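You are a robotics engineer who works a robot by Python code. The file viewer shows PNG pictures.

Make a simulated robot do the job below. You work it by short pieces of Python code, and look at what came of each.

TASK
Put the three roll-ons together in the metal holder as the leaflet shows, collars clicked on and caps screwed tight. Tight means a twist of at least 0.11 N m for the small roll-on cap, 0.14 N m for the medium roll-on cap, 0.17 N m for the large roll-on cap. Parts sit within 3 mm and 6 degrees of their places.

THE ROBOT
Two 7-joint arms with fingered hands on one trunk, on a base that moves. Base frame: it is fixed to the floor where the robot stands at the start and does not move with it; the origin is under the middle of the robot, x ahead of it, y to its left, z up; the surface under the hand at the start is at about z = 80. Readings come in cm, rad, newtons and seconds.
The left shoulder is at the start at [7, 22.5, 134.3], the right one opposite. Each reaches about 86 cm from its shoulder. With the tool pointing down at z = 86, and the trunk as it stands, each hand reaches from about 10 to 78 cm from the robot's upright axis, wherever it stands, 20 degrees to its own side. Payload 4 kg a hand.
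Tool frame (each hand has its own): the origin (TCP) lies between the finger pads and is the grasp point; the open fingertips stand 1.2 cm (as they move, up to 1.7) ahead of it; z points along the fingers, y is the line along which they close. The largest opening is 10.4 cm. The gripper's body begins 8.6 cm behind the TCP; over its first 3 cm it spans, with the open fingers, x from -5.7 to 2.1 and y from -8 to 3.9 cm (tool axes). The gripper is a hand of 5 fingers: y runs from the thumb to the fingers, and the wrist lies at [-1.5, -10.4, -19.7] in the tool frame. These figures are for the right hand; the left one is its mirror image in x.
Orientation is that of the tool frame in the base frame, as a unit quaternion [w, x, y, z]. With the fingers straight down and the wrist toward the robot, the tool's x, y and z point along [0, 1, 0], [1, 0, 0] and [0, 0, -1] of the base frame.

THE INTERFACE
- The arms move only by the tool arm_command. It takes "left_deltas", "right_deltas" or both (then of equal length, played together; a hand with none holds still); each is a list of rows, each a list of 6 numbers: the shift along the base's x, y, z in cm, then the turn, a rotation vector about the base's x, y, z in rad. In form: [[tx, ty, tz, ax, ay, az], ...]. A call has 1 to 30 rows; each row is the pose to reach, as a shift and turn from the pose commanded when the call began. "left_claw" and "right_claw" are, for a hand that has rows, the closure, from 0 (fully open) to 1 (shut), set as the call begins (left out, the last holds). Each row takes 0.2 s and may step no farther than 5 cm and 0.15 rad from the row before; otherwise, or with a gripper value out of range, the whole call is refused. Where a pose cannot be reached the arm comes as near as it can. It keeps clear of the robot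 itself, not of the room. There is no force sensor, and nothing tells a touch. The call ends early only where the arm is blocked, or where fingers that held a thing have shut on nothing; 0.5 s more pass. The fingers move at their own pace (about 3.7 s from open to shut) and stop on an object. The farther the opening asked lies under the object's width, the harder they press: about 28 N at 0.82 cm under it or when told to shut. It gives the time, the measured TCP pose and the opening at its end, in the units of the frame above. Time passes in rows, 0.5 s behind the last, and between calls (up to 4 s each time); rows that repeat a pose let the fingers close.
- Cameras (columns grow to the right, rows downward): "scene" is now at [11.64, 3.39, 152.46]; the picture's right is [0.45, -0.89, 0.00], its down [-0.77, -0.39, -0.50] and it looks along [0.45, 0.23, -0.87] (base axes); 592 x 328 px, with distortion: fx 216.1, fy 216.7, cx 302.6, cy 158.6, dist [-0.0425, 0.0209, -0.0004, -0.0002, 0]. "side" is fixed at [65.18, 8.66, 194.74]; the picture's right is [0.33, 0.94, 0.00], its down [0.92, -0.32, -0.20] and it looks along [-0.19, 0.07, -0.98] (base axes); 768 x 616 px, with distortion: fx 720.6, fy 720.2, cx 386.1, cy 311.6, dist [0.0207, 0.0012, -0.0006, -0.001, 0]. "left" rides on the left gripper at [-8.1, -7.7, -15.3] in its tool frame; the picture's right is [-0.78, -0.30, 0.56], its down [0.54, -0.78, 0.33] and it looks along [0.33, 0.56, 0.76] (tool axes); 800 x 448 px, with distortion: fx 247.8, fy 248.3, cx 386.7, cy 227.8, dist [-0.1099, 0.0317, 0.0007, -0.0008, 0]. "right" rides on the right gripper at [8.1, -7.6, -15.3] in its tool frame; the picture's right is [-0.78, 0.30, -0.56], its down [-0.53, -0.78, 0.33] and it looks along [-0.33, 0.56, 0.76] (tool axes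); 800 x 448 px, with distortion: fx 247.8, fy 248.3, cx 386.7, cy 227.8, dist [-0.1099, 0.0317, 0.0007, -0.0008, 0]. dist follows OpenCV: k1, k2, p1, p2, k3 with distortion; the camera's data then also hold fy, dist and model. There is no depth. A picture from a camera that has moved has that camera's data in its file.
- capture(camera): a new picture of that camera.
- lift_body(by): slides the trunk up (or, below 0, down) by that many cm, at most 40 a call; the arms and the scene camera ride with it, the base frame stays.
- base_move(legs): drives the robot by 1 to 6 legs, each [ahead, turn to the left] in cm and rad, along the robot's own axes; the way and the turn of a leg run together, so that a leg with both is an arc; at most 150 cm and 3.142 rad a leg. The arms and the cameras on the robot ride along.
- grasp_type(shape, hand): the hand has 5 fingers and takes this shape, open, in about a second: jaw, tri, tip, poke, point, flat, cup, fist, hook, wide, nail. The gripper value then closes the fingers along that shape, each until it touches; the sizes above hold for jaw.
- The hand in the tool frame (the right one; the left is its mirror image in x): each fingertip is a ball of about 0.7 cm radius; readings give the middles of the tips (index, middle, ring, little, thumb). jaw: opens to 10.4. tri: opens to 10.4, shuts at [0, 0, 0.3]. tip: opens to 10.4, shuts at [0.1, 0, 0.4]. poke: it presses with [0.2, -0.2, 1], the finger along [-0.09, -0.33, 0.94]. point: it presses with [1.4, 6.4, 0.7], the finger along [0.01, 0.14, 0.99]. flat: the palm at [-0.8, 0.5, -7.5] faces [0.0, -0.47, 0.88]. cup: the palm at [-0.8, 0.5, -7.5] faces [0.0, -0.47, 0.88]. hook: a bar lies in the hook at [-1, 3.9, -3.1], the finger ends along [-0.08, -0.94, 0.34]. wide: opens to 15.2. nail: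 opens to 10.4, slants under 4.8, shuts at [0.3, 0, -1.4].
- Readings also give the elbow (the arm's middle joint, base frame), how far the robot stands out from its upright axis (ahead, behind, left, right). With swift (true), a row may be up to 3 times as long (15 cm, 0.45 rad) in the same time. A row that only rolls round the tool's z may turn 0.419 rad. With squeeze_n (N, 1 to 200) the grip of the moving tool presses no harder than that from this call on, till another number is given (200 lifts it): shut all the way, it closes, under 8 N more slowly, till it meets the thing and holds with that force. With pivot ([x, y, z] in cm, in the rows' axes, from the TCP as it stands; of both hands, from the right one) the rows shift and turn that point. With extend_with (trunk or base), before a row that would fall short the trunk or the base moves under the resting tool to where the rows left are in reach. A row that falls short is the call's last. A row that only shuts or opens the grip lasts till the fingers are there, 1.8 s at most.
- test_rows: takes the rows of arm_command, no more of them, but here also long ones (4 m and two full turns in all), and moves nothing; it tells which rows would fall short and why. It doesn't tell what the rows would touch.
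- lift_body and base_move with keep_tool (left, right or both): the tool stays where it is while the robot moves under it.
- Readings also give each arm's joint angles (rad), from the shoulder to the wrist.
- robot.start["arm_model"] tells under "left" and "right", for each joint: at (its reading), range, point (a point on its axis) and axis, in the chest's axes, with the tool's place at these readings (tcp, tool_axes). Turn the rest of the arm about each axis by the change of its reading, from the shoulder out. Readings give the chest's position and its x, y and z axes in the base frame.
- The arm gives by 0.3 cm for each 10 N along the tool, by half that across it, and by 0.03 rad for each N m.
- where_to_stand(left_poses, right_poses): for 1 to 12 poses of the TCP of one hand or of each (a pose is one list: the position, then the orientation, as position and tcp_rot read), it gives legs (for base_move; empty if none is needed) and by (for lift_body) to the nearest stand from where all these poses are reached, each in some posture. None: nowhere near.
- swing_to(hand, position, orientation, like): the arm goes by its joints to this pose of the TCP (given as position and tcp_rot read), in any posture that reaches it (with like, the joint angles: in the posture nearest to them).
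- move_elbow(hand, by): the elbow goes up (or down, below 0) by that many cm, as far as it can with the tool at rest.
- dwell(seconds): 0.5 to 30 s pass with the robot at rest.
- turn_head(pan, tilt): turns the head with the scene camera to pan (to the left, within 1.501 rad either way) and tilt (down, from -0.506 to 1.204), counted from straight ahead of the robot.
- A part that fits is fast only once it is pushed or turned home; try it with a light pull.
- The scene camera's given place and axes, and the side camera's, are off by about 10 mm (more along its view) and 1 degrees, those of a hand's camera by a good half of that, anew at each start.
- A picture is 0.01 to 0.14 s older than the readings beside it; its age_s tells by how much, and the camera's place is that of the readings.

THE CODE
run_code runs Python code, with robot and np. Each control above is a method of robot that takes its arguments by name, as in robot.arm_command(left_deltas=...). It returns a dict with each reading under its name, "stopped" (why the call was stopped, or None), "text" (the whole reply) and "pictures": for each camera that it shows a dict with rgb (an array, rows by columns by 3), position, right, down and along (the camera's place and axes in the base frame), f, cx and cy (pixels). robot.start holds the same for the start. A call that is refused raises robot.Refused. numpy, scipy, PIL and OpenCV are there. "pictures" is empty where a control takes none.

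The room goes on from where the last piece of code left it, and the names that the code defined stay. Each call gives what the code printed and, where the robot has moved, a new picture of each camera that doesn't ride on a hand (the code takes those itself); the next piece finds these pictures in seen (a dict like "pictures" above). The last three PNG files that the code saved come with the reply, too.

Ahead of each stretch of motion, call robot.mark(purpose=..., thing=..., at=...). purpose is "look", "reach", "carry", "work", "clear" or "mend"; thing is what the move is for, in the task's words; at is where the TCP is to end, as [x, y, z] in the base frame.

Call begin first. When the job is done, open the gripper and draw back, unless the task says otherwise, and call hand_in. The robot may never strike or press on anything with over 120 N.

Request:
begin()

```text
The code runs in /workdir/runs/start0.
time: 0.0
left_position: [40.14, 43.85, 109.38]
left_tcp_rot: [0.0, 0.707, 0.707, 0.0]
left_finger_gap: 10.33
left_shape: jaw
left_fingertips: [[-0.62, 5.83, 0.28], [1.04, 5.97, 0.41], [2.78, 6.01, -0.01], [4.29, 5.67, -1.97], [-0.11, -5.91, 0.18]]
left_joint angles: [-0.307, 0.867, 0.613, 2.201, 0.99, -1.457, 0.15]
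left_elbow: [2.57, 48.53, 114.26]
right_position: [43.32, 8.37, 111.73]
right_tcp_rot: [0.001, 0.707, 0.707, 0.0]
right_finger_gap: 10.36
right_shape: jaw
right_fingertips: [[0.63, 5.78, 0.37], [-1.06, 5.91, 0.33], [-2.74, 6.0, 0.05], [-4.35, 5.68, -1.88], [0.07, -5.89, 0.17]]
right_joint angles: [1.773, 0.045, -1.831, 1.951, -2.086, 1.496, -1.157]
right_elbow: [39.62, -22.23, 140.59]
trunk travel left (down, up): [-83.8, 10.2]
robot x, y, heading: [0.09, 0.12, 0.004]
stands out: [50.9, 27.0, 55.7, 30.8]
chest position: [0.1, 0.1, 134.37]
chest axes: [[1.0, 0.0, -0.0001], [0.0, 1.0, -0.0002], [0.0001, 0.0002, 1.0]]
head pan, tilt: [0.469, 1.047]
at 0 s; pictures: scene, side
```

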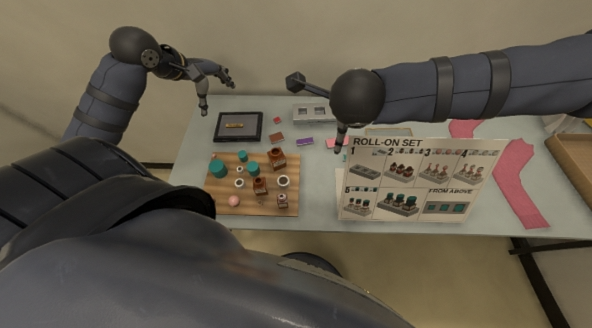

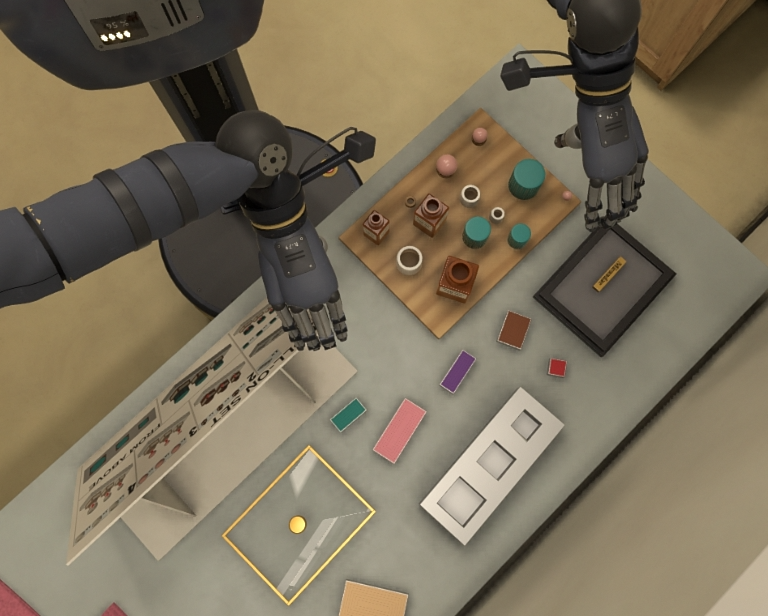

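```python
import cv2, json, os
from PIL import Image
print(robot.start.keys())
print(json.dumps(robot.start['arm_model'],default=str))
P={}
for c in ['scene','side','left','right']:
    r=robot.capture(camera=c)
    P[c]=r['pictures'][c]
    print(c,{k:v for k,v in P[c].items() if k!='rgb'})
def save(name,rgb,box=None,s=1):
    im=Image.fromarray(np.asarray(rgb,dtype=np.uint8))
    if box: im=im.crop(box)
    if s!=1: im=im.resize((int(im.width*s),int(im.height*s)),Image.LANCZOS)
    im.save(name)
save('a.png',P['scene']['rgb'],(325,125,515,235),7)
save('b.png',P['left']['rgb'],None,1.6)
save('c.png',P['right']['rgb'],None,1.6)
```

```text
dict_keys(['stopped', 'text', 'time', 'left_position', 'left_tcp_rot', 'left_finger_gap', 'left_shape', 'left_fingertips', 'left_joint angles', 'left_elbow', 'right_position', 'right_tcp_rot', 'right_finger_gap', 'right_shape', 'right_fingertips', 'right_joint angles', 'right_elbow', 'trunk travel left (down, up)', 'robot x, y, heading', 'stands out', 'chest position', 'chest axes', 'head pan, tilt', 'pictures', 'arm_model'])
{"left": {"at": [-0.30788, 0.86708, 0.61313, 2.20086, 0.98943, -1.45735, 0.1494], "range": [[-1.15192, 2.96706], [-0.40143, 2.56563], [-2.56563, 2.56563], [0.03491, 2.51327], [-2.86234, 2.86234], [-2.00713, 2.00713], [-3.00197, 3.00197]], "point": [[6.98, 15.47, 0.01], [6.98, 22.47, 0.01], [5.04, 30.02, -6.09], [2.34, 48.38, -19.99], [11.55, 48.58, -15.81], [29.53, 45.45, -5.25], [32.84, 45.45, -9.64]], "axis": [[0.0, -1.0, -0.0002], [0.953, 0.0001, -0.3029], [0.196, -0.7626, 0.6165], [0.3596, -0.529, -0.7687], [-0.8526, 0.1486, -0.501], [-0.1194, -0.9888, -0.0899], [-0.602, 0.0001, 0.7985]], "slides": [false, false, false, false, false, false, false], "tcp": [39.97, 43.95, -24.98], "tool_axes": [[0.0006, 1.0, 0.0003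], [1.0, -0.0006, 0.0002], [0.0002, 0.0003, -1.0]]}, "right": {"at": [1.77378, 0.04503, -1.83085, 1.95058, -2.08497, 1.49627, -1.1575], "range": [[-1.15192, 2.96706], [-0.40143, 2.56563], [-2.56563, 2.56563], [0.03491, 2.51327], [-2.86234, 2.86234], [-2.00713, 2.00713], [-3.00197, 3.00197]], "point": [[6.98, -15.53, 0.0], [6.98, -22.53, 0.0], [16.67, -22.97, 2.0], [39.46, -22.08, 6.17], [38.62, -12.39, 3.39], [32.82, 6.86, -2.94], [36.13, 6.87, -7.34]], "axis": [[0.0, -1.0, -0.0002], [0.2018, 0.0002, -0.9794], [0.9784, -0.045, 0.2016], [-0.1837, 0.2566, 0.9489], [-0.275, 0.9134, -0.3002], [-0.7314, -0.4014, -0.5513], [0.6019, 0.0002, -0.7986]], "slides": [false, false, false, false, false, false, false], "tcp": [43.27, 8.37, -22.67], "tool_axes": [[0.0, 1.0, 0.0003], [1.0, 0.0, 0.0001], [0.0001, 0.0003, -1.0]]}}
scene {'position': array([ 11.64,   3.39, 152.46]), 'right': array([ 4.519e-01, -8.921e-01,  1.000e-04]), 'down': array([-0.7728, -0.3915, -0.4995]), 'along': array([ 0.4457,  0.2256, -0.8663]), 'f': 216.1, 'cx': 302.6, 'cy': 158.6, 'fy': 216.7, 'dist': array([-0.0425,  0.0209, -0.0004, -0.0002,  0.    ]), 'model': 'radial', 'age_s': 0.026}
side {'position': array([ 65.18,   8.66, 194.74]), 'right': array([0.329 , 0.9443, 0.    ]), 'down': array([ 0.9246, -0.3221, -0.2036]), 'along': array([-0.1923,  0.067 , -0.9791]), 'f': 720.6, 'cx': 386.1, 'cy': 311.6, 'fy': 720.2, 'dist': array([ 0.0207,  0.0012, -0.0006, -0.001 ,  0.    ]), 'model': 'radial', 'age_s': 0.042}
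left {'position': array([ 32.26,  35.83, 124.51]), 'right': array([-0.2955, -0.7764, -0.5567]), 'down': array([-0.7766,  0.5345, -0.3333]), 'along': array([ 0.5564,  0.3338, -0.7609]), 'f': 247.8, 'cx': 386.7, 'cy': 227.8, 'fy': 248.3, 'dist': array([-0.1099,  0.0317,  0.0007, -0.0008,  0.    ]), 'model': 'radial', 'age_s': 0.038}
right {'position': array([ 35.71,  16.52, 126.92]), 'right': array([ 0.2956, -0.7768,  0.5559]), 'down': array([-0.7767, -0.5343, -0.3335]), 'along': array([ 0.5561, -0.3332, -0.7614]), 'f': 247.8, 'cx': 386.7, 'cy': 227.8, 'fy': 248.3, 'dist': array([-0.1099,  0.0317,  0.0007, -0.0008,  0.    ]), 'model': 'radial', 'age_s': 0.02}
at 0 s; pictures: a.png, b.png, c.png
```

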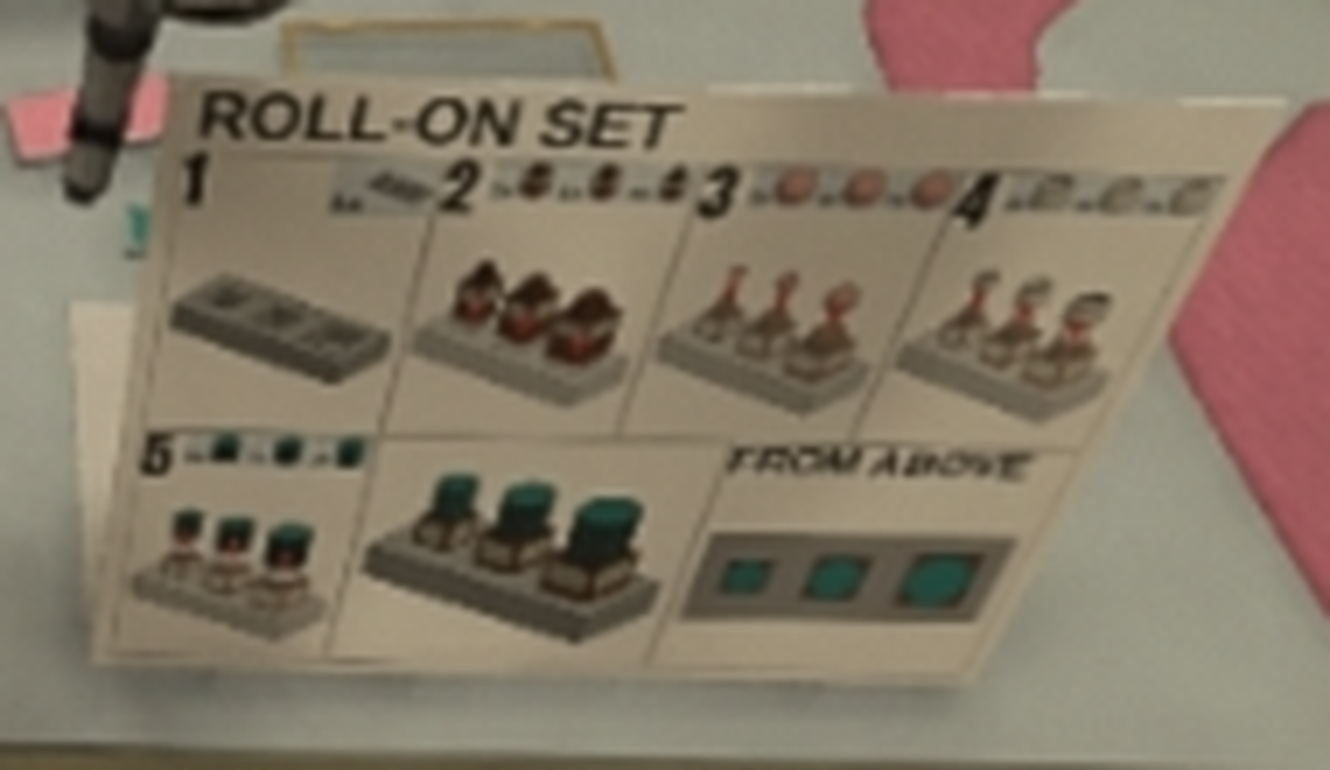

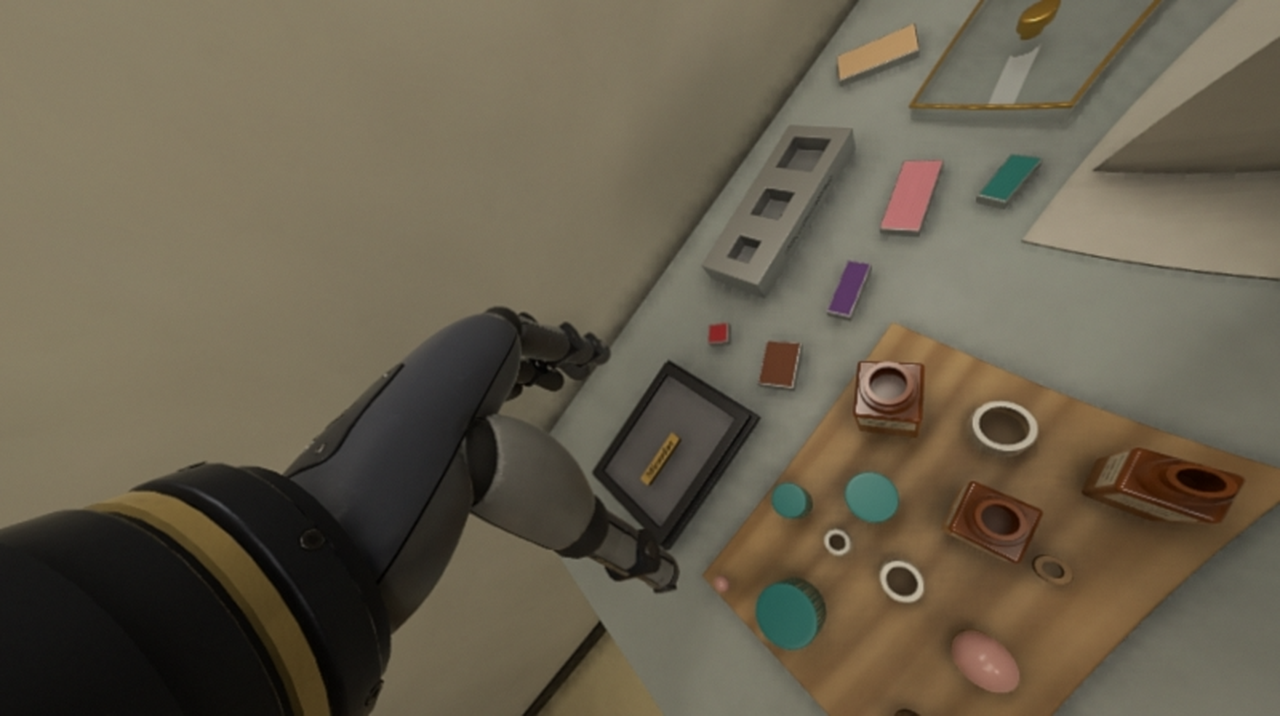

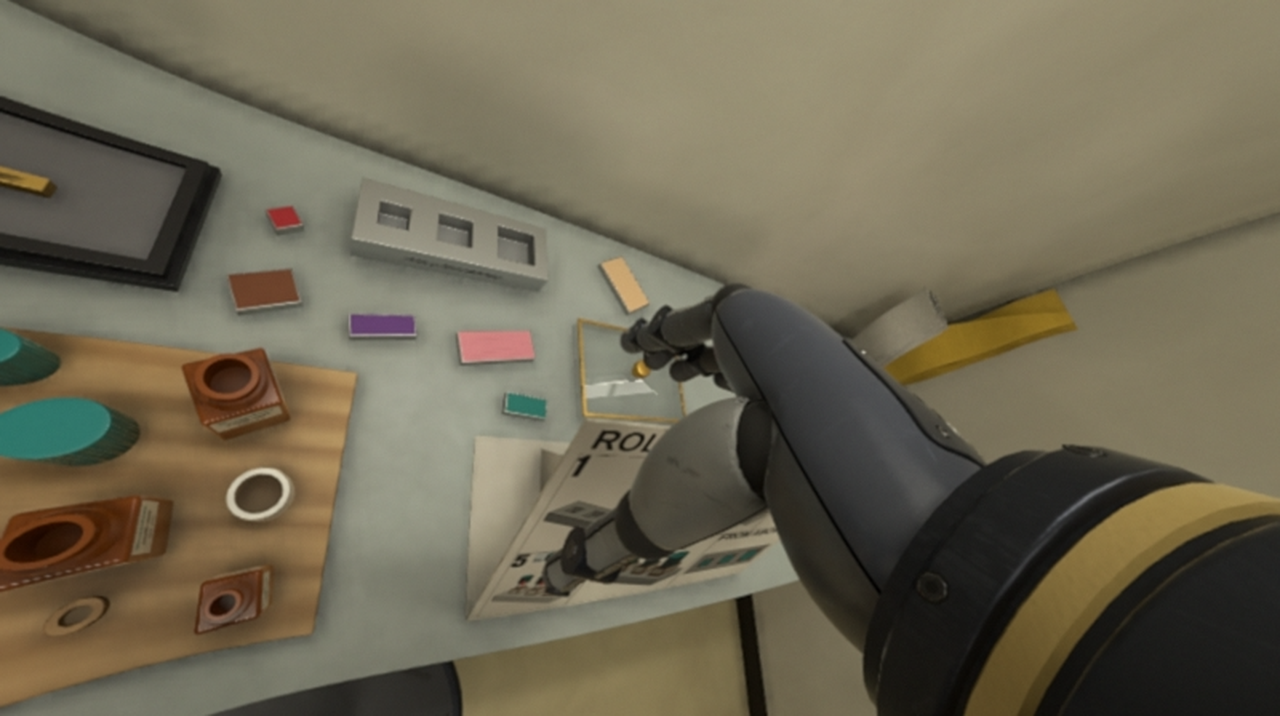

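```python
def avg(c,n=6):
    ims=[]
    for i in range(n):
        r=robot.capture(camera=c); p=r['pictures'][c]; ims.append(p['rgb'].astype(float))
    p=dict(p); p['rgb']=np.clip(np.mean(ims,0)+.5,0,255).astype(np.uint8)
    p['reading']={k:v for k,v in r.items() if k not in('pictures','text')}
    return p
for c in P: P[c]=avg(c)
P0=dict(P)
print(P['left']['reading'])
save('a.png',P['side']['rgb'],(330,100,590,345),5)
save('b.png',P['left']['rgb'],(430,190,800,448),4)
save('c.png',P['right']['rgb'],(0,100,360,448),4)
```

```text
{'stopped': None, 'taken': ''}
at 0 s; pictures: a.png, b.png, c.png
```

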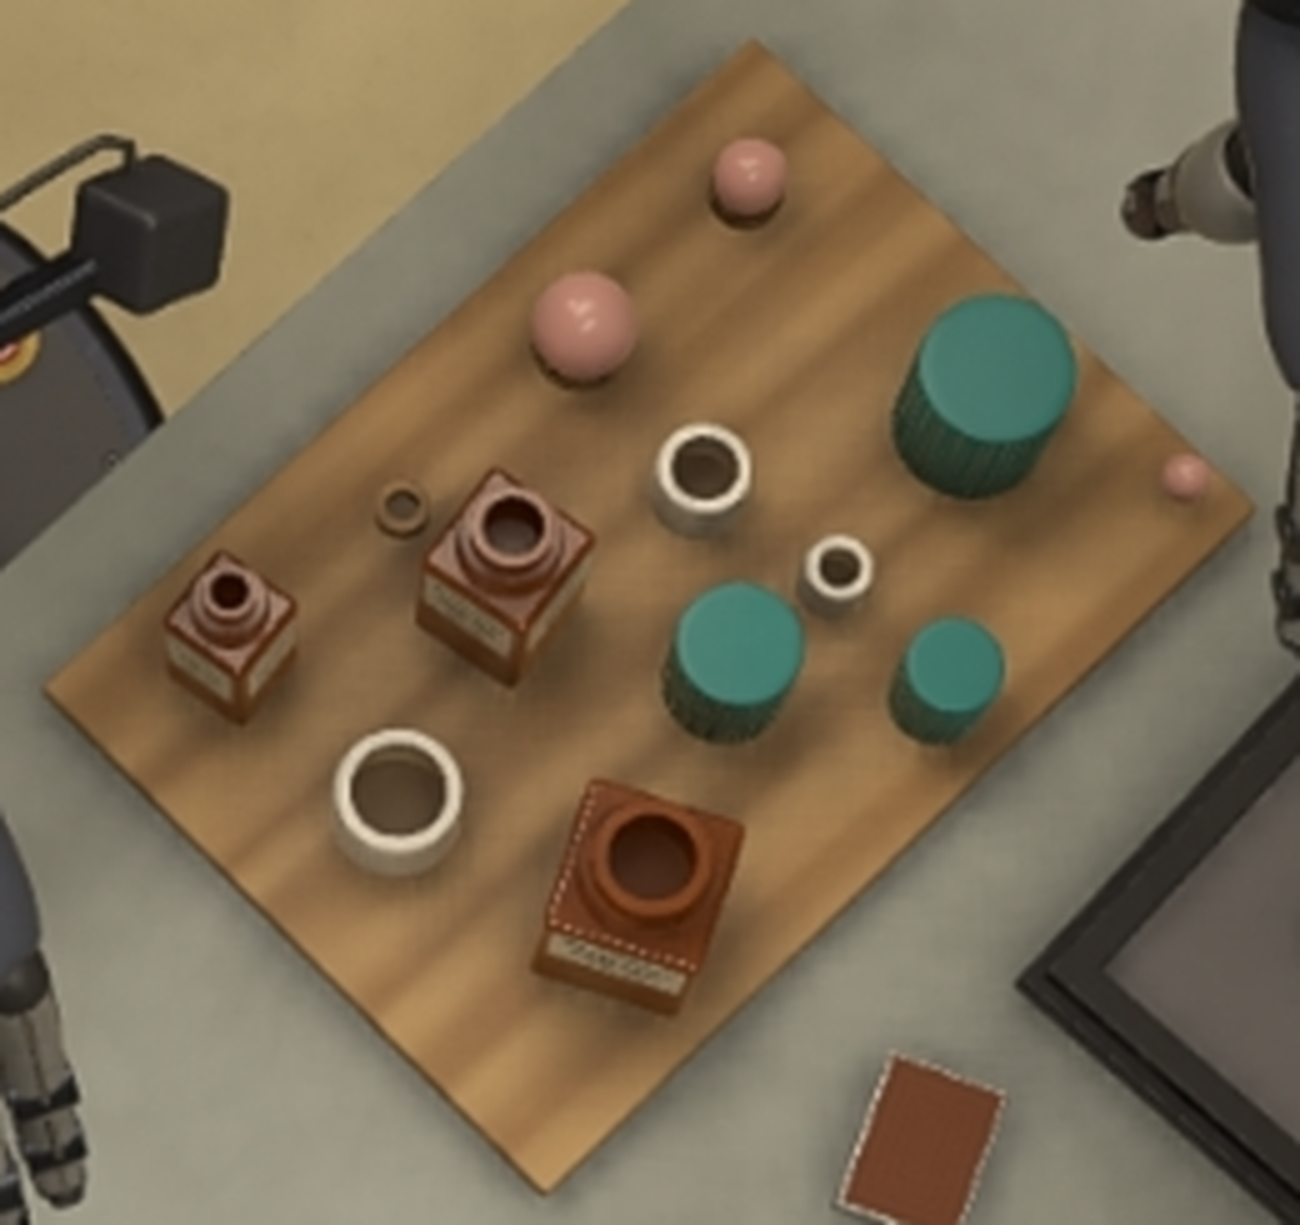

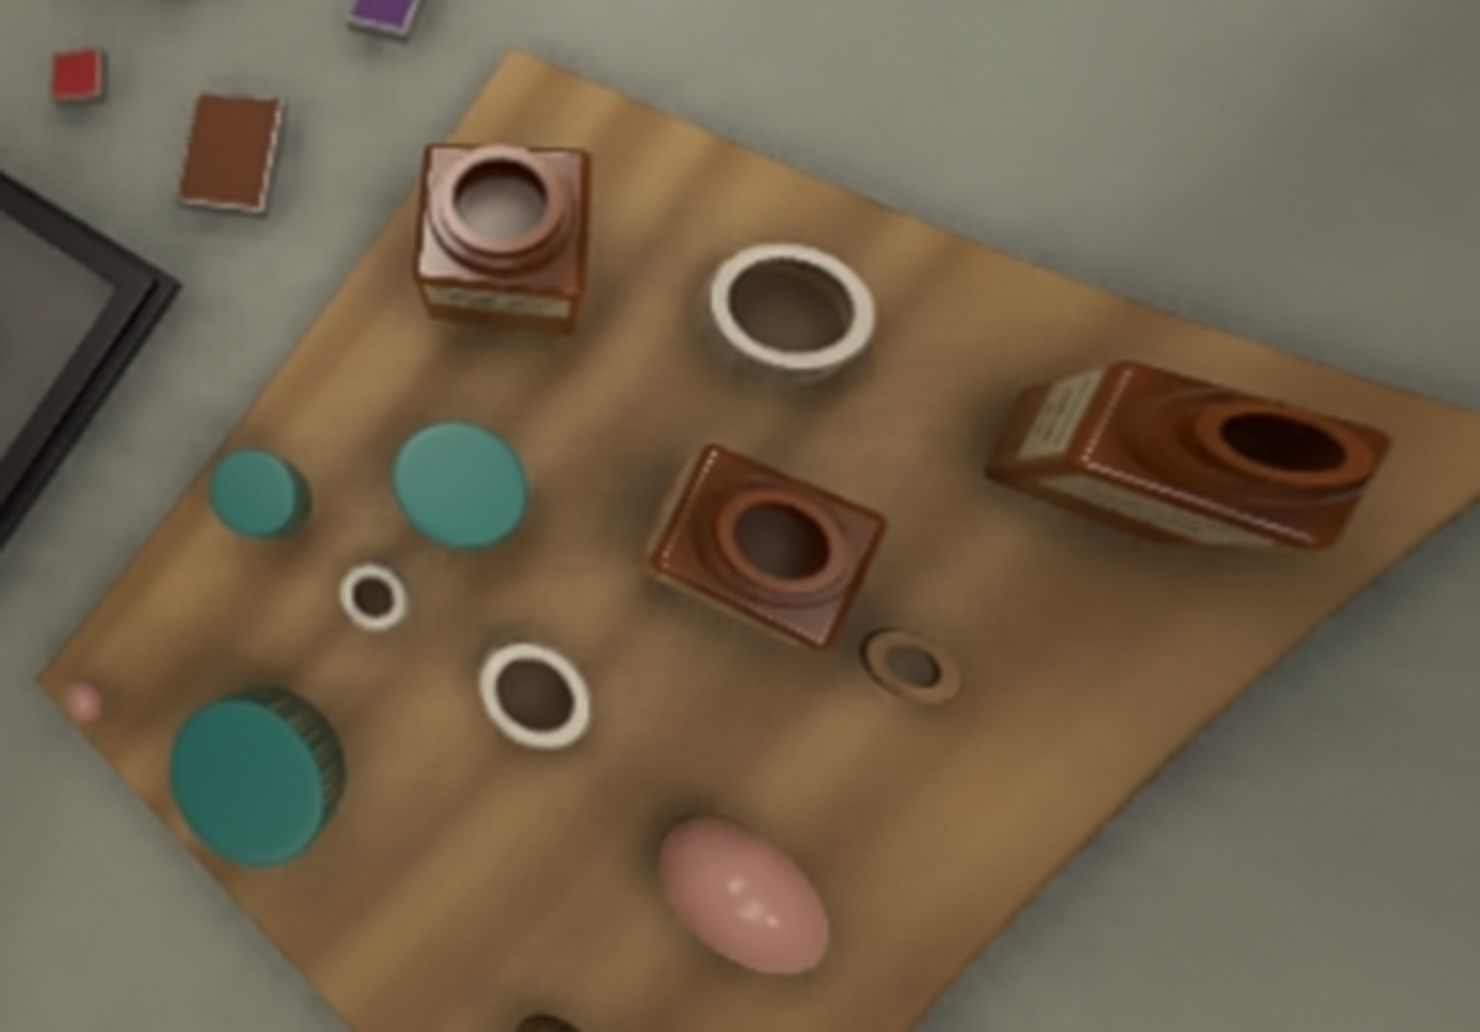

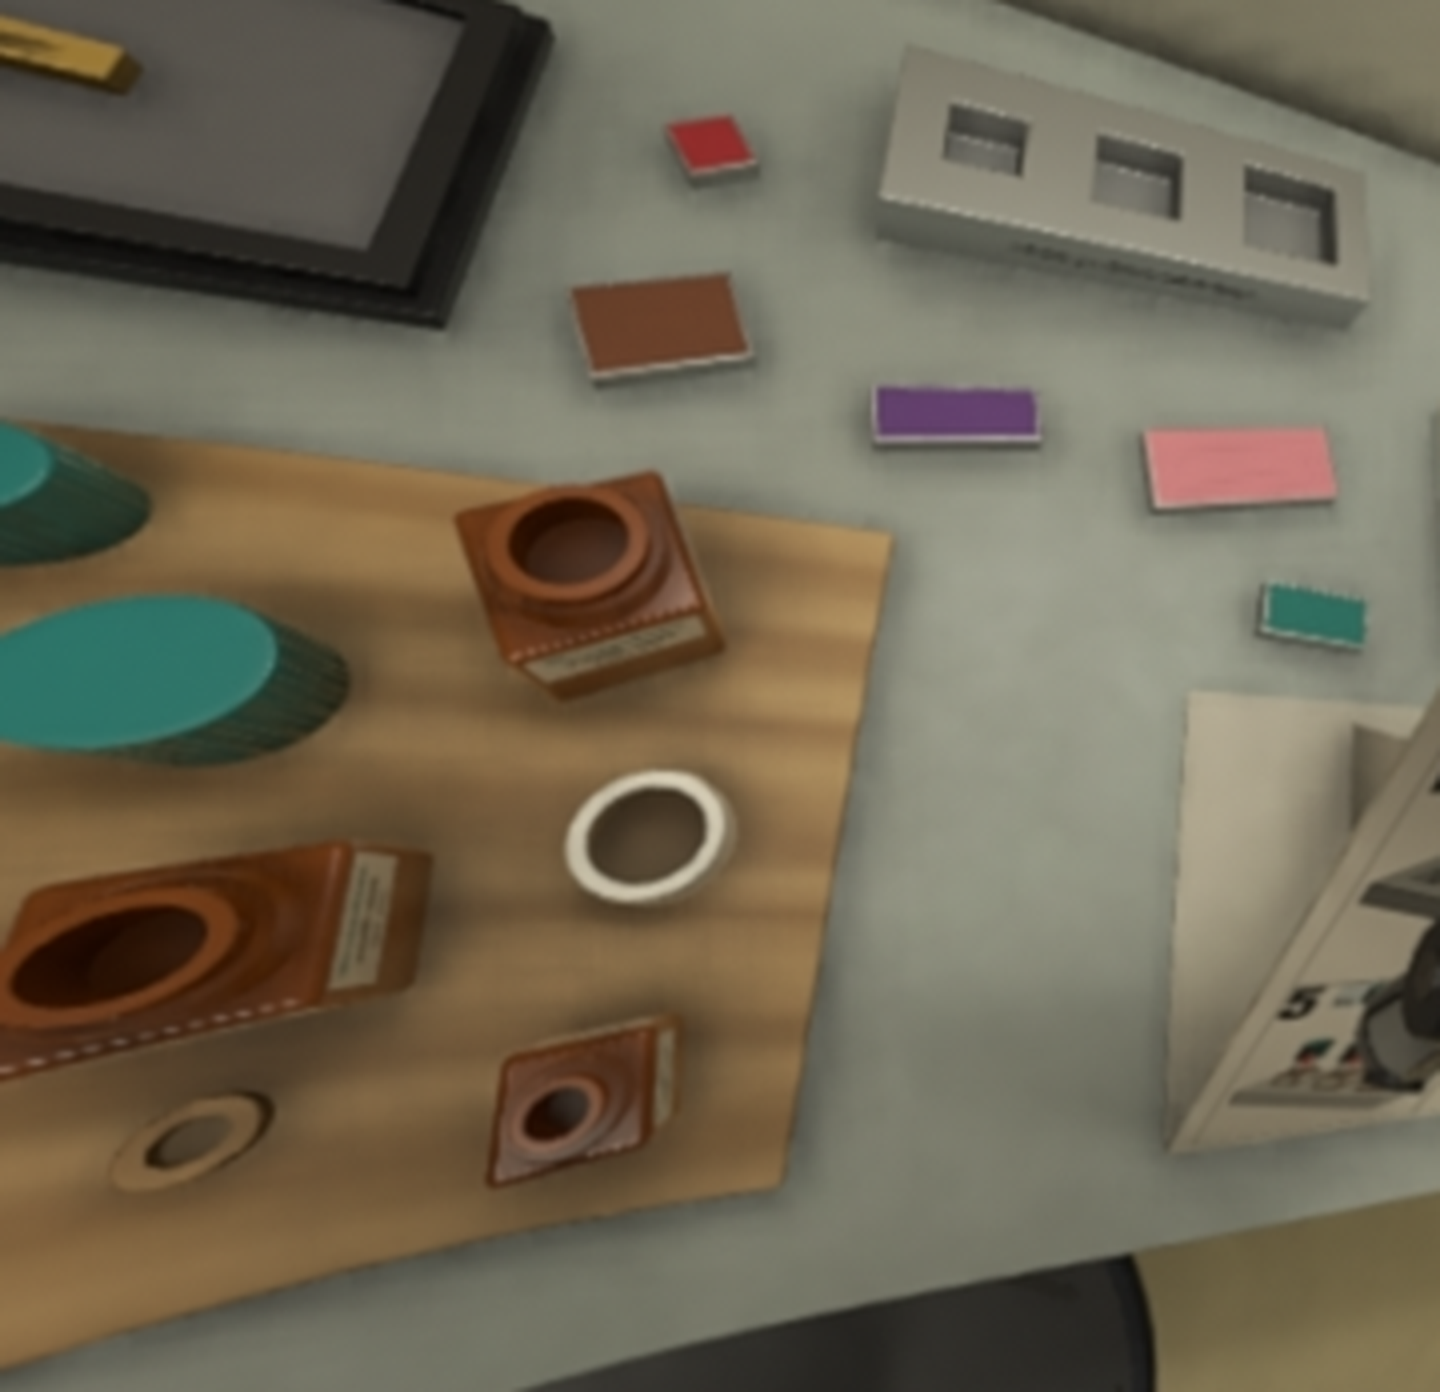

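```python
save('a.png',P['side']['rgb'],(320,300,590,560),5)
save('b.png',P['left']['rgb'],(420,60,680,260),5)
save('c.png',P['scene']['rgb'],(190,90,360,225),8)
```

```text
at 0 s; pictures: a.png, b.png, c.png
```

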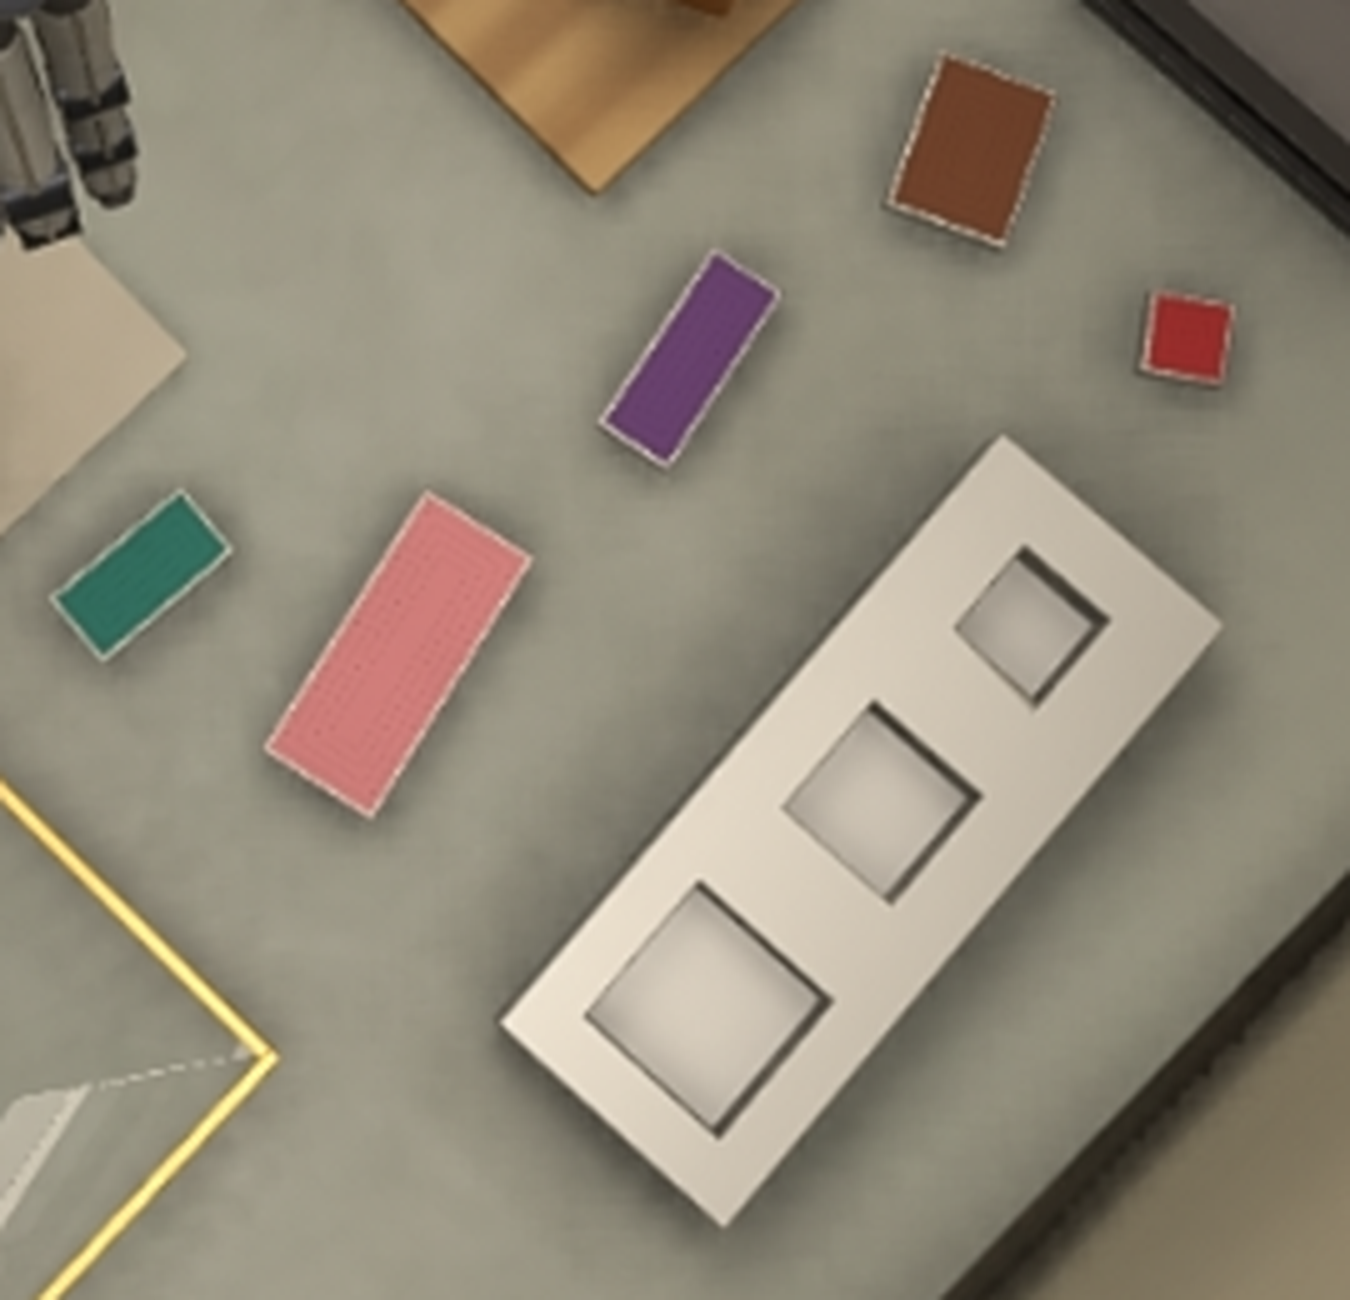

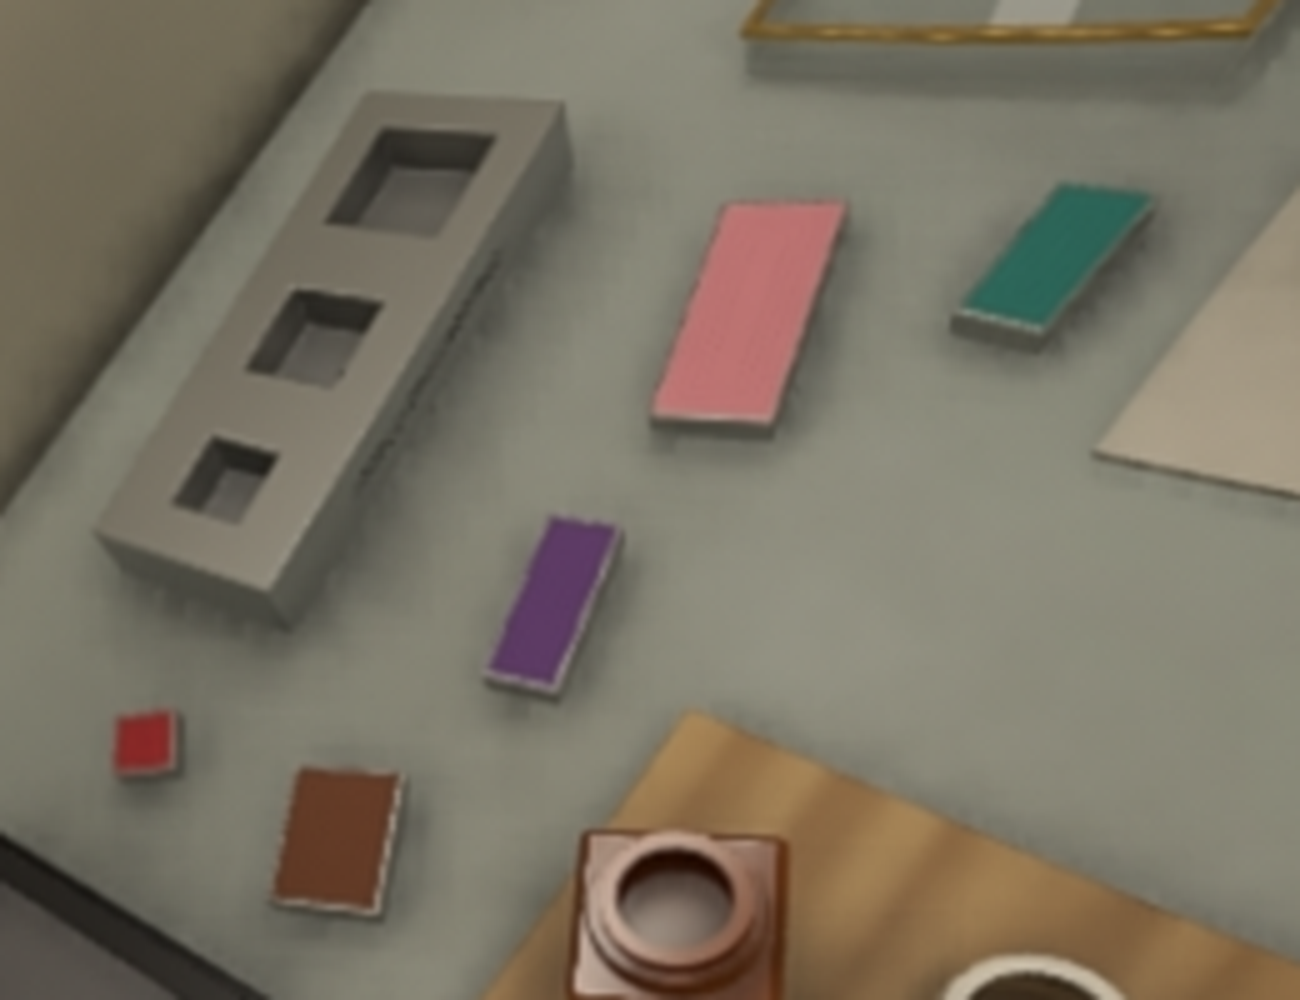

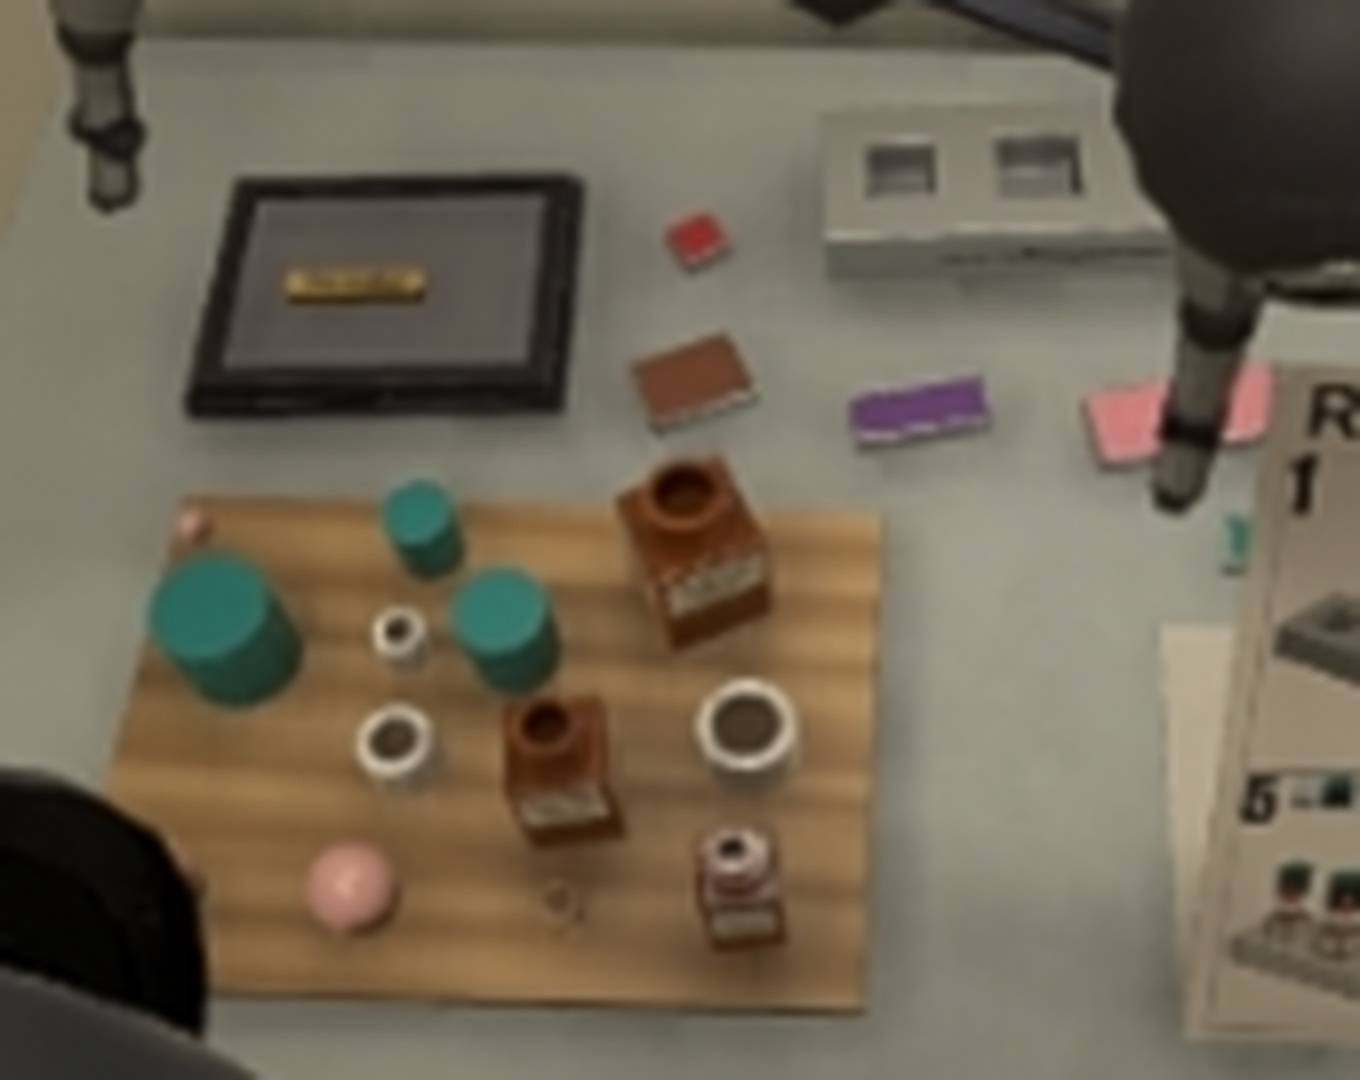

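```python
from scipy.spatial.transform import Rotation as Rot
from scipy.optimize import least_squares
np.set_printoptions(precision=3,suppress=True,linewidth=160)
def camRT(p,err=None):
    R=np.array([p['right'],p['down'],p['along']]).T
    u,_,vt=np.linalg.svd(R); R=u@vt
    t=np.array(p['position'],float)
    if err is not None:
        t=t+R@err[:3]; R=R@Rot.from_rotvec(err[3:6]).as_matrix()
    return R,t
def proj(p,X,err=None):
    R,t=camRT(p,err); Y=(np.atleast_2d(X)-t)@R
    x=Y[:,0]/Y[:,2]; y=Y[:,1]/Y[:,2]; k1,k2,p1,p2,k3=p['dist']; r2=x*x+y*y
    d=1+k1*r2+k2*r2*r2+k3*r2**3
    xd=x*d+2*p1*x*y+p2*(r2+2*x*x); yd=y*d+p1*(r2+2*y*y)+2*p2*x*y
    return np.stack([p['f']*xd+p['cx'],p['fy']*yd+p['cy']],1)
def ray(p,uv,err=None):
    R,t=camRT(p,err)
    K=np.array([[p['f'],0,p['cx']],[0,p['fy'],p['cy']],[0,0,1]])
    n=cv2.undistortPointsIter(np.array(uv,float).reshape(-1,1,2),K,np.array(p['dist']),None,None,(3,200,1e-10)).reshape(-1,2)
    d=np.c_[n,np.ones(len(n))]@R.T
    return t,d/np.linalg.norm(d,axis=1)[:,None]
def onz(p,uv,z,err=None):
    t,d=ray(p,uv,err); return t+d*((z-t[2])/d[:,2])[:,None]
OBS=[]  # (picture, camera, name, uv, sigma)
def add(pic,cam,x0,y0,s,d,sig=0.4):
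    for k,(X,Y) in d.items(): OBS.append((pic,cam,k,np.array([x0+X/s-.5,y0+Y/s-.5]),sig))
add(P0['side'],'side',330,100,5,dict(B1=(545,1190),B2=(46,689),B3=(753,39),B4=(1255,508),botL=(652,860),botM=(513,523),botS=(229,591),capL=(997,367),capM=(740,644),capS=(955,664),colL=(398,789),colM=(704,468),colS=(839,567),balL=(584,324),balS=(1187,476),ring=(403,505),
 sL1=(594,779),sL2=(746,825),sL3=(700,975),sL4=(546,928),sM1=(496,468),sM2=(595,540),sM3=(521,636),sM4=(423,565),sS1=(222,549),sS2=(297,604),sS3=(241,680),sS4=(165,624)))
add(P0['side'],'side',320,300,5,dict(Hnl=(1003,434),Hfl=(1223,626),Hfr=(723,1228),Hnr=(500,1022),HSnl=(1023,546),HSfl=(1111,620),HSfr=(1035,711),HSnr=(951,631),HMnl=(873,700),HMfl=(983,796),HMfr=(890,906),HMnr=(781,807),HLnl=(698,880),HLfl=(834,1000),HLfr=(718,1140),HLnr=(583,1016),
 punl=(715,249),pufl=(780,293),pufr=(667,467),punr=(599,423),pinl=(428,491),pifl=(533,558),pifr=(371,818),pinr=(265,748),tenl=(182,491),tefl=(232,549),tefr=(103,660),tenr=(52,599),brnl=(944,52),brfl=(1056,94),brfr=(1002,246),brnr=(888,203),red=(1187,337),leaf=(187,354)))
add(P0['left'],'left',420,60,5,dict(Hfl=(97,533),Hnl=(270,590),Hnr=(563,101),Hfr=(366,92),HSfl=(171,505),HSnl=(240,524),HSnr=(279,452),HSfr=(213,435),HMfl=(245,371),HMnl=(338,388),HMnr=(386,301),HMfr=(295,288),HLfl=(325,224),HLnl=(438,236),HLnr=(498,135),HLfr=(384,127),
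 pufl=(486,677),punl=(558,688),punr=(622,526),pufr=(551,516),pifl=(651,416),pinl=(775,421),pinr=(848,202),pifr=(724,203),tefl=(955,313),tenl=(1044,329),tenr=(1155,195),tefr=(1060,184),brfl=(274,903),brnl=(381,912),brnr=(405,774),brfr=(299,767),red=(145,741),leaf=(1095,452)))
add(P0['left'],'left',430,190,4,dict(B1=(513,47),B4=(37,680),botL=(499,198),botM=(781,540),botS=(1283,441),capL=(246,781),capM=(460,485),capS=(253,493),colL=(792,305),colM=(535,695),colS=(373,597),balL=(742,894),balS=(83,701),ring=(913,666),
 sL3=(427,145),sL4=(591,151),sL1=(585,292),sL2=(416,279),sM3=(711,444),sM4=(888,520),sM1=(828,651),sM2=(648,568),sS3=(1122,360),sS4=(1392,436),sS1=(1330,550),sS2=(1073,464)),0.6)
add(P0['right'],'right',0,100,4,dict(Hfl=(907,45),Hnl=(879,198),Hnr=(1366,303),Hfr=(1366,173),HSfl=(950,102),HSfr=(1029,116),HSnr=(1024,178),HSnl=(943,162),HMfl=(1098,133),HMfr=(1183,150),HMnr=(1181,221),HMnl=(1092,202),HLfl=(1245,164),HLfr=(1335,183),HLnr=(1337,266),HLnl=(1243,246),B1=(893,535),B2=(782,1185),botL=(569,542),botM=(112,957),botS=(556,1113),colL=(647,836),ring=(190,1143),
 pufl=(873,385),pufr=(1036,389),punr=(1040,438),punl=(874,440),pifl=(1144,430),pifr=(1327,428),pinr=(1336,498),pinl=(1153,510),tefl=(1266,583),tefr=(1366,597),tenr=(1363,647),tenl=(1261,634),brfl=(571,288),brfr=(730,274),brnr=(752,357),brnl=(592,374),red=(711,143),leaf=(1189,691),
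 sL2=(456,516),sL3=(657,470),sL4=(709,608),sL1=(507,663),sS2=(503,1058),sS3=(655,1030),sS4=(646,1150),sS1=(487,1188)),0.5)
add(P0['scene'],'scene',190,90,8,dict(B1=(884,513),B2=(866,1008),B4=(184,496),botL=(684,489),botM=(546,721),botS=(733,850),capL=(210,607),capM=(501,609),capS=(418,514),colL=(746,723),colM=(394,740),colS=(398,631),balL=(351,886),balS=(192,525),red=(697,238),Hnl=(828,238),Hfl=(822,115)))
CAMS=['side','scene','left','right']
names=sorted({o[2] for o in OBS})
X0={}
for o in OBS:
    if o[2] not in X0: X0[o[2]]=onz(o[0],o[3],82)[0]
PRI={'side':np.r_[.7,.7,1.2,[.012]*3],'scene':np.r_[.7,.7,1.2,[.012]*3],'left':np.r_[.4,.4,.6,[.007]*3],'right':np.r_[.4,.4,.6,[.007]*3]}
groups=[[n for n in names if n.startswith(g)] for g in ['H','B','pu','pi','te','br','sL','sM','sS']]
def unpack(v):
    E={c:v[6*i:6*i+6] for i,c in enumerate(CAMS)}
    X={n:v[24+3*i:27+3*i] for i,n in enumerate(names)}
    return E,X
def res(v):
    E,X=unpack(v); r=[]
    for c in CAMS:
        oo=[o for o in OBS if o[1]==c]
        r.append(((proj(oo[0][0],np.array([X[o[2]] for o in oo]),E[c])-np.array([o[3] for o in oo]))/np.array([o[4] for o in oo])[:,None]).ravel())
    for c in CAMS: r.append(E[c]/PRI[c])
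    for g in groups:
        z=np.array([X[n][2] for n in g]); r.append((z-z.mean())/0.02)
    return np.concatenate(r)
s=least_squares(res,np.r_[np.zeros(24),np.concatenate([X0[n] for n in names])],loss='soft_l1')
E,X=unpack(s.x)
print(np.sqrt(np.mean(s.fun**2)))
for c in CAMS: print(c,E[c])
for n in names: print(n,X[n],[ (o[1],np.round(proj(o[0],X[n],E[o[1]])[0]-o[3],1).tolist()) for o in OBS if o[2]==n and np.abs(proj(o[0],X[n],E[o[1]])[0]-o[3]).max()>.7])
```

```text
0.6024436920958878
side [ 0.742 -0.207 -1.012  0.005  0.001 -0.001]
scene [-0.891  0.871  0.98   0.003  0.005  0.01 ]
left [ 0.101 -0.241 -0.601  0.004 -0.007  0.003]
right [ 0.016 -0.064  0.458  0.001 -0.003 -0.005]
B1 [49.151 24.124 80.702] []
B2 [27.663 14.152 80.701] []
B3 [13.403 44.814 80.702] []
B4 [35.059 54.756 80.703] []
HLfl [75.193 22.069 83.369] []
HLfr [77.848 17.403 83.368] [('right', [0.2, 1.4])]
HLnl [70.556 19.459 83.37 ] []
HLnr [73.179 14.857 83.368] []
HMfl [71.036 28.529 83.367] []
HMfr [73.181 24.732 83.368] [('right', [0.1, 1.1])]
HMnl [67.249 26.381 83.37 ] []
HMnr [69.382 22.623 83.371] []
HSfl [67.373 34.216 83.367] []
HSfr [69.194 31.113 83.367] [('side', [0.7, -0.3]), ('right', [0.4, 1.2])]
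HSnl [64.387 32.476 83.368] []
HSnr [66.122 29.455 83.37 ] [('left', [0.9, 0.1])]
Hfl [68.644 37.411 83.365] []
Hfr [80.27  16.646 83.369] []
Hnl [60.936 33.131 83.369] []
Hnr [72.497 12.381 83.368] [('right', [1.0, -0.4])]
balL [22.18  35.2   82.731] []
balS [33.579 52.561 81.96 ] []
botL [41.734 29.696 89.185] []
botM [30.132 29.372 89.014] []
botS [29.044 20.345 88.321] []
brfl [51.098 39.344 80.81 ] [('right', [-1.1, 0.3])]
brfr [55.197 35.891 80.811] []
brnl [48.624 36.389 80.813] []
brnr [52.638 32.915 80.81 ] []
capL [29.245 46.559 86.034] []
capM [35.008 35.623 85.008] []
capS [37.774 42.103 84.364] []
colL [35.593 23.795 83.573] []
colM [28.382 37.152 83.046] []
colS [32.967 40.245 82.671] []
leaf [49.802  9.966 79.888] []
pifl [59.61  18.218 80.761] []
pifr [65.592 10.69  80.765] []
pinl [56.483 15.707 80.763] []
pinr [62.421  8.274 80.762] []
pufl [54.256 28.601 80.854] []
pufr [58.319 23.227 80.855] []
punl [52.245 27.073 80.858] []
punr [56.311 21.708 80.856] []
red [59.89  40.388 80.966] []
ring [25.693 27.555 81.167] []
sL1 [38.247 29.218 87.096] [('left', [-0.8, 0.9])]
sL2 [41.25  33.148 87.093] []
sL3 [45.252 30.158 87.093] []
sL4 [42.227 26.119 87.091] []
sM1 [27.293 29.89  86.466] []
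sM2 [30.637 32.231 86.463] [('left', [0.7, -0.5])]
sM3 [32.898 28.811 86.465] []
sM4 [29.58  26.597 86.465] []
sS1 [26.86  20.742 86.097] []
sS2 [29.425 22.496 86.095] []
sS3 [31.195 19.928 86.091] [('right', [-0.3, -0.8])]
sS4 [28.58  18.23  86.092] [('right', [-0.2, -1.6])]
tefl [56.222  9.339 80.72 ] []
tefr [58.203  4.355 80.724] [('right', [0.1, 0.9])]
tenl [53.929  8.353 80.723] [('right', [0.5, -0.8])]
tenr [55.885  3.433 80.724] []
at 0 s; pictures: none, as the robot has not moved
```

```python
S=P0['side'];es=E['side']
print('far edge',onz(S,[[320+940/5,300+1298/5],[320+1348/5,300+872/5],[767,296],[456,615]],79.8,es))
print('near edge',onz(S,[[330,100+565/5],[330+635/5,100],[0,513],[520,45]],79.8,es))
def tri(obs):
    A=np.zeros((3,3));b=np.zeros(3)
    for p,uv,e in obs:
        t,d=ray(p,uv,e);d=d[0];M=np.eye(3)-np.outer(d,d);A+=M;b+=M@t
    x=np.linalg.solve(A,b)
    return x,[np.round(proj(p,x,e)[0]-uv,1) for p,uv,e in obs]
print('leaf top left',tri([(P0['scene'],[325+170/7,125+75/7],E['scene']),(P0['right'],[584/1.6,419/1.6],E['right'])]))
print('leaf top right',tri([(P0['scene'],[325+1290/7,125+100/7],E['scene']),(S,[68,562],es)]))
AM=robot.start['arm_model']
def fk(q,h='left'):
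    m=AM[h];R=np.eye(3);t=np.zeros(3);pts=[]
    for i in range(7):
        a=np.array(m['axis'][i]);a=a/np.linalg.norm(a);p=np.array(m['point'][i])
        pts.append(R@p+t)
        Ri=Rot.from_rotvec(a*(q[i]-m['at'][i])).as_matrix()
        t=t+R@(p-Ri@p);R=R@Ri
    return R@np.array(m['tcp'])+t,R@np.array(m['tool_axes']).T,np.array(pts)
def Ryaw(psi):
    a=np.radians(psi);return np.array([[-np.sin(a),np.cos(a),0],[np.cos(a),np.sin(a),0],[0,0,-1.]]).T
def ik(p,R,h='left',q0=None,marg=0.08):
    m=AM[h];lo,hi=np.array(m['range']).T
    q0=np.array(m['at']) if q0 is None else q0
    q0=np.clip(q0,lo+marg+1e-3,hi-marg-1e-3)
    def f(q):
        pp,RR,_=fk(q,h);return np.r_[pp-p,30*Rot.from_matrix(RR@R.T).as_rotvec(),0.02*(q-q0)]
    s=least_squares(f,q0,bounds=(lo+marg,hi-marg),max_nfev=40)
    return s.x,np.linalg.norm(s.fun[:6])
for k in 'LMS':
    c=np.array([X['s%s%d'%(k,i)] for i in (1,2,3,4)])
    d=np.roll(c,-1,0)-c
    print(k,c.mean(0),np.linalg.norm(d,axis=1),np.degrees(np.arctan2(d[:,1],d[:,0]))%90)
    c=np.array([X['H%s%s'%(k,i)] for i in ('nl','fl','fr','nr')])
    d=np.roll(c,-1,0)-c
    print(' pocket',c.mean(0),np.linalg.norm(d,axis=1),np.degrees(np.arctan2(d[:,1],d[:,0]))%90)
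print('balM',onz(S,[330+750/5-.5,100+175/5-.5],82.4,es))
save('a.png',P0['side']['rgb'],None,2)
save('b.png',P0['scene']['rgb'],None,2.5)
```

```text
far edge [[84.908 22.486 79.8  ]
 [77.241 39.169 79.8  ]
 [60.206 77.706 79.8  ]
 [89.728 12.216 79.8  ]]
near edge [[ 22.863  14.21   79.8  ]
 [ 10.369  41.758  79.8  ]
 [ 52.638 -48.969  79.8  ]
 [  4.08   56.033  79.8  ]]
leaf top left (array([ 46.626,   7.963, 105.107]), [array([ 0., -0.]), array([-0.1,  0.1])])
leaf top right (array([ 63.56 , -29.86 , 105.884]), [array([-1.3, -0.3]), array([-2.4,  0.3])])
L [41.744 29.661 87.093] [4.946 4.996 5.047 5.045] [52.606 53.24  53.165 52.09 ]
 pocket [74.194 18.447 83.369] [5.321 5.368 5.318 5.298] [29.366 29.637 28.609 29.679]
M [30.102 29.382 86.465] [4.082 4.099 3.988 4.009] [34.998 33.474 33.724 34.787]
 pocket [70.212 25.566 83.369] [4.354 4.361 4.345 4.321] [29.554 29.473 29.037 29.588]
S [29.015 20.349 86.094] [3.107 3.118 3.118 3.043] [34.376 34.582 32.999 34.397]
 pocket [66.769 31.815 83.368] [3.456 3.597 3.491 3.483] [30.232 30.405 28.354 29.876]
balM [[18.819 42.431 82.4  ]]
at 0 s; pictures: a.png, b.png
```

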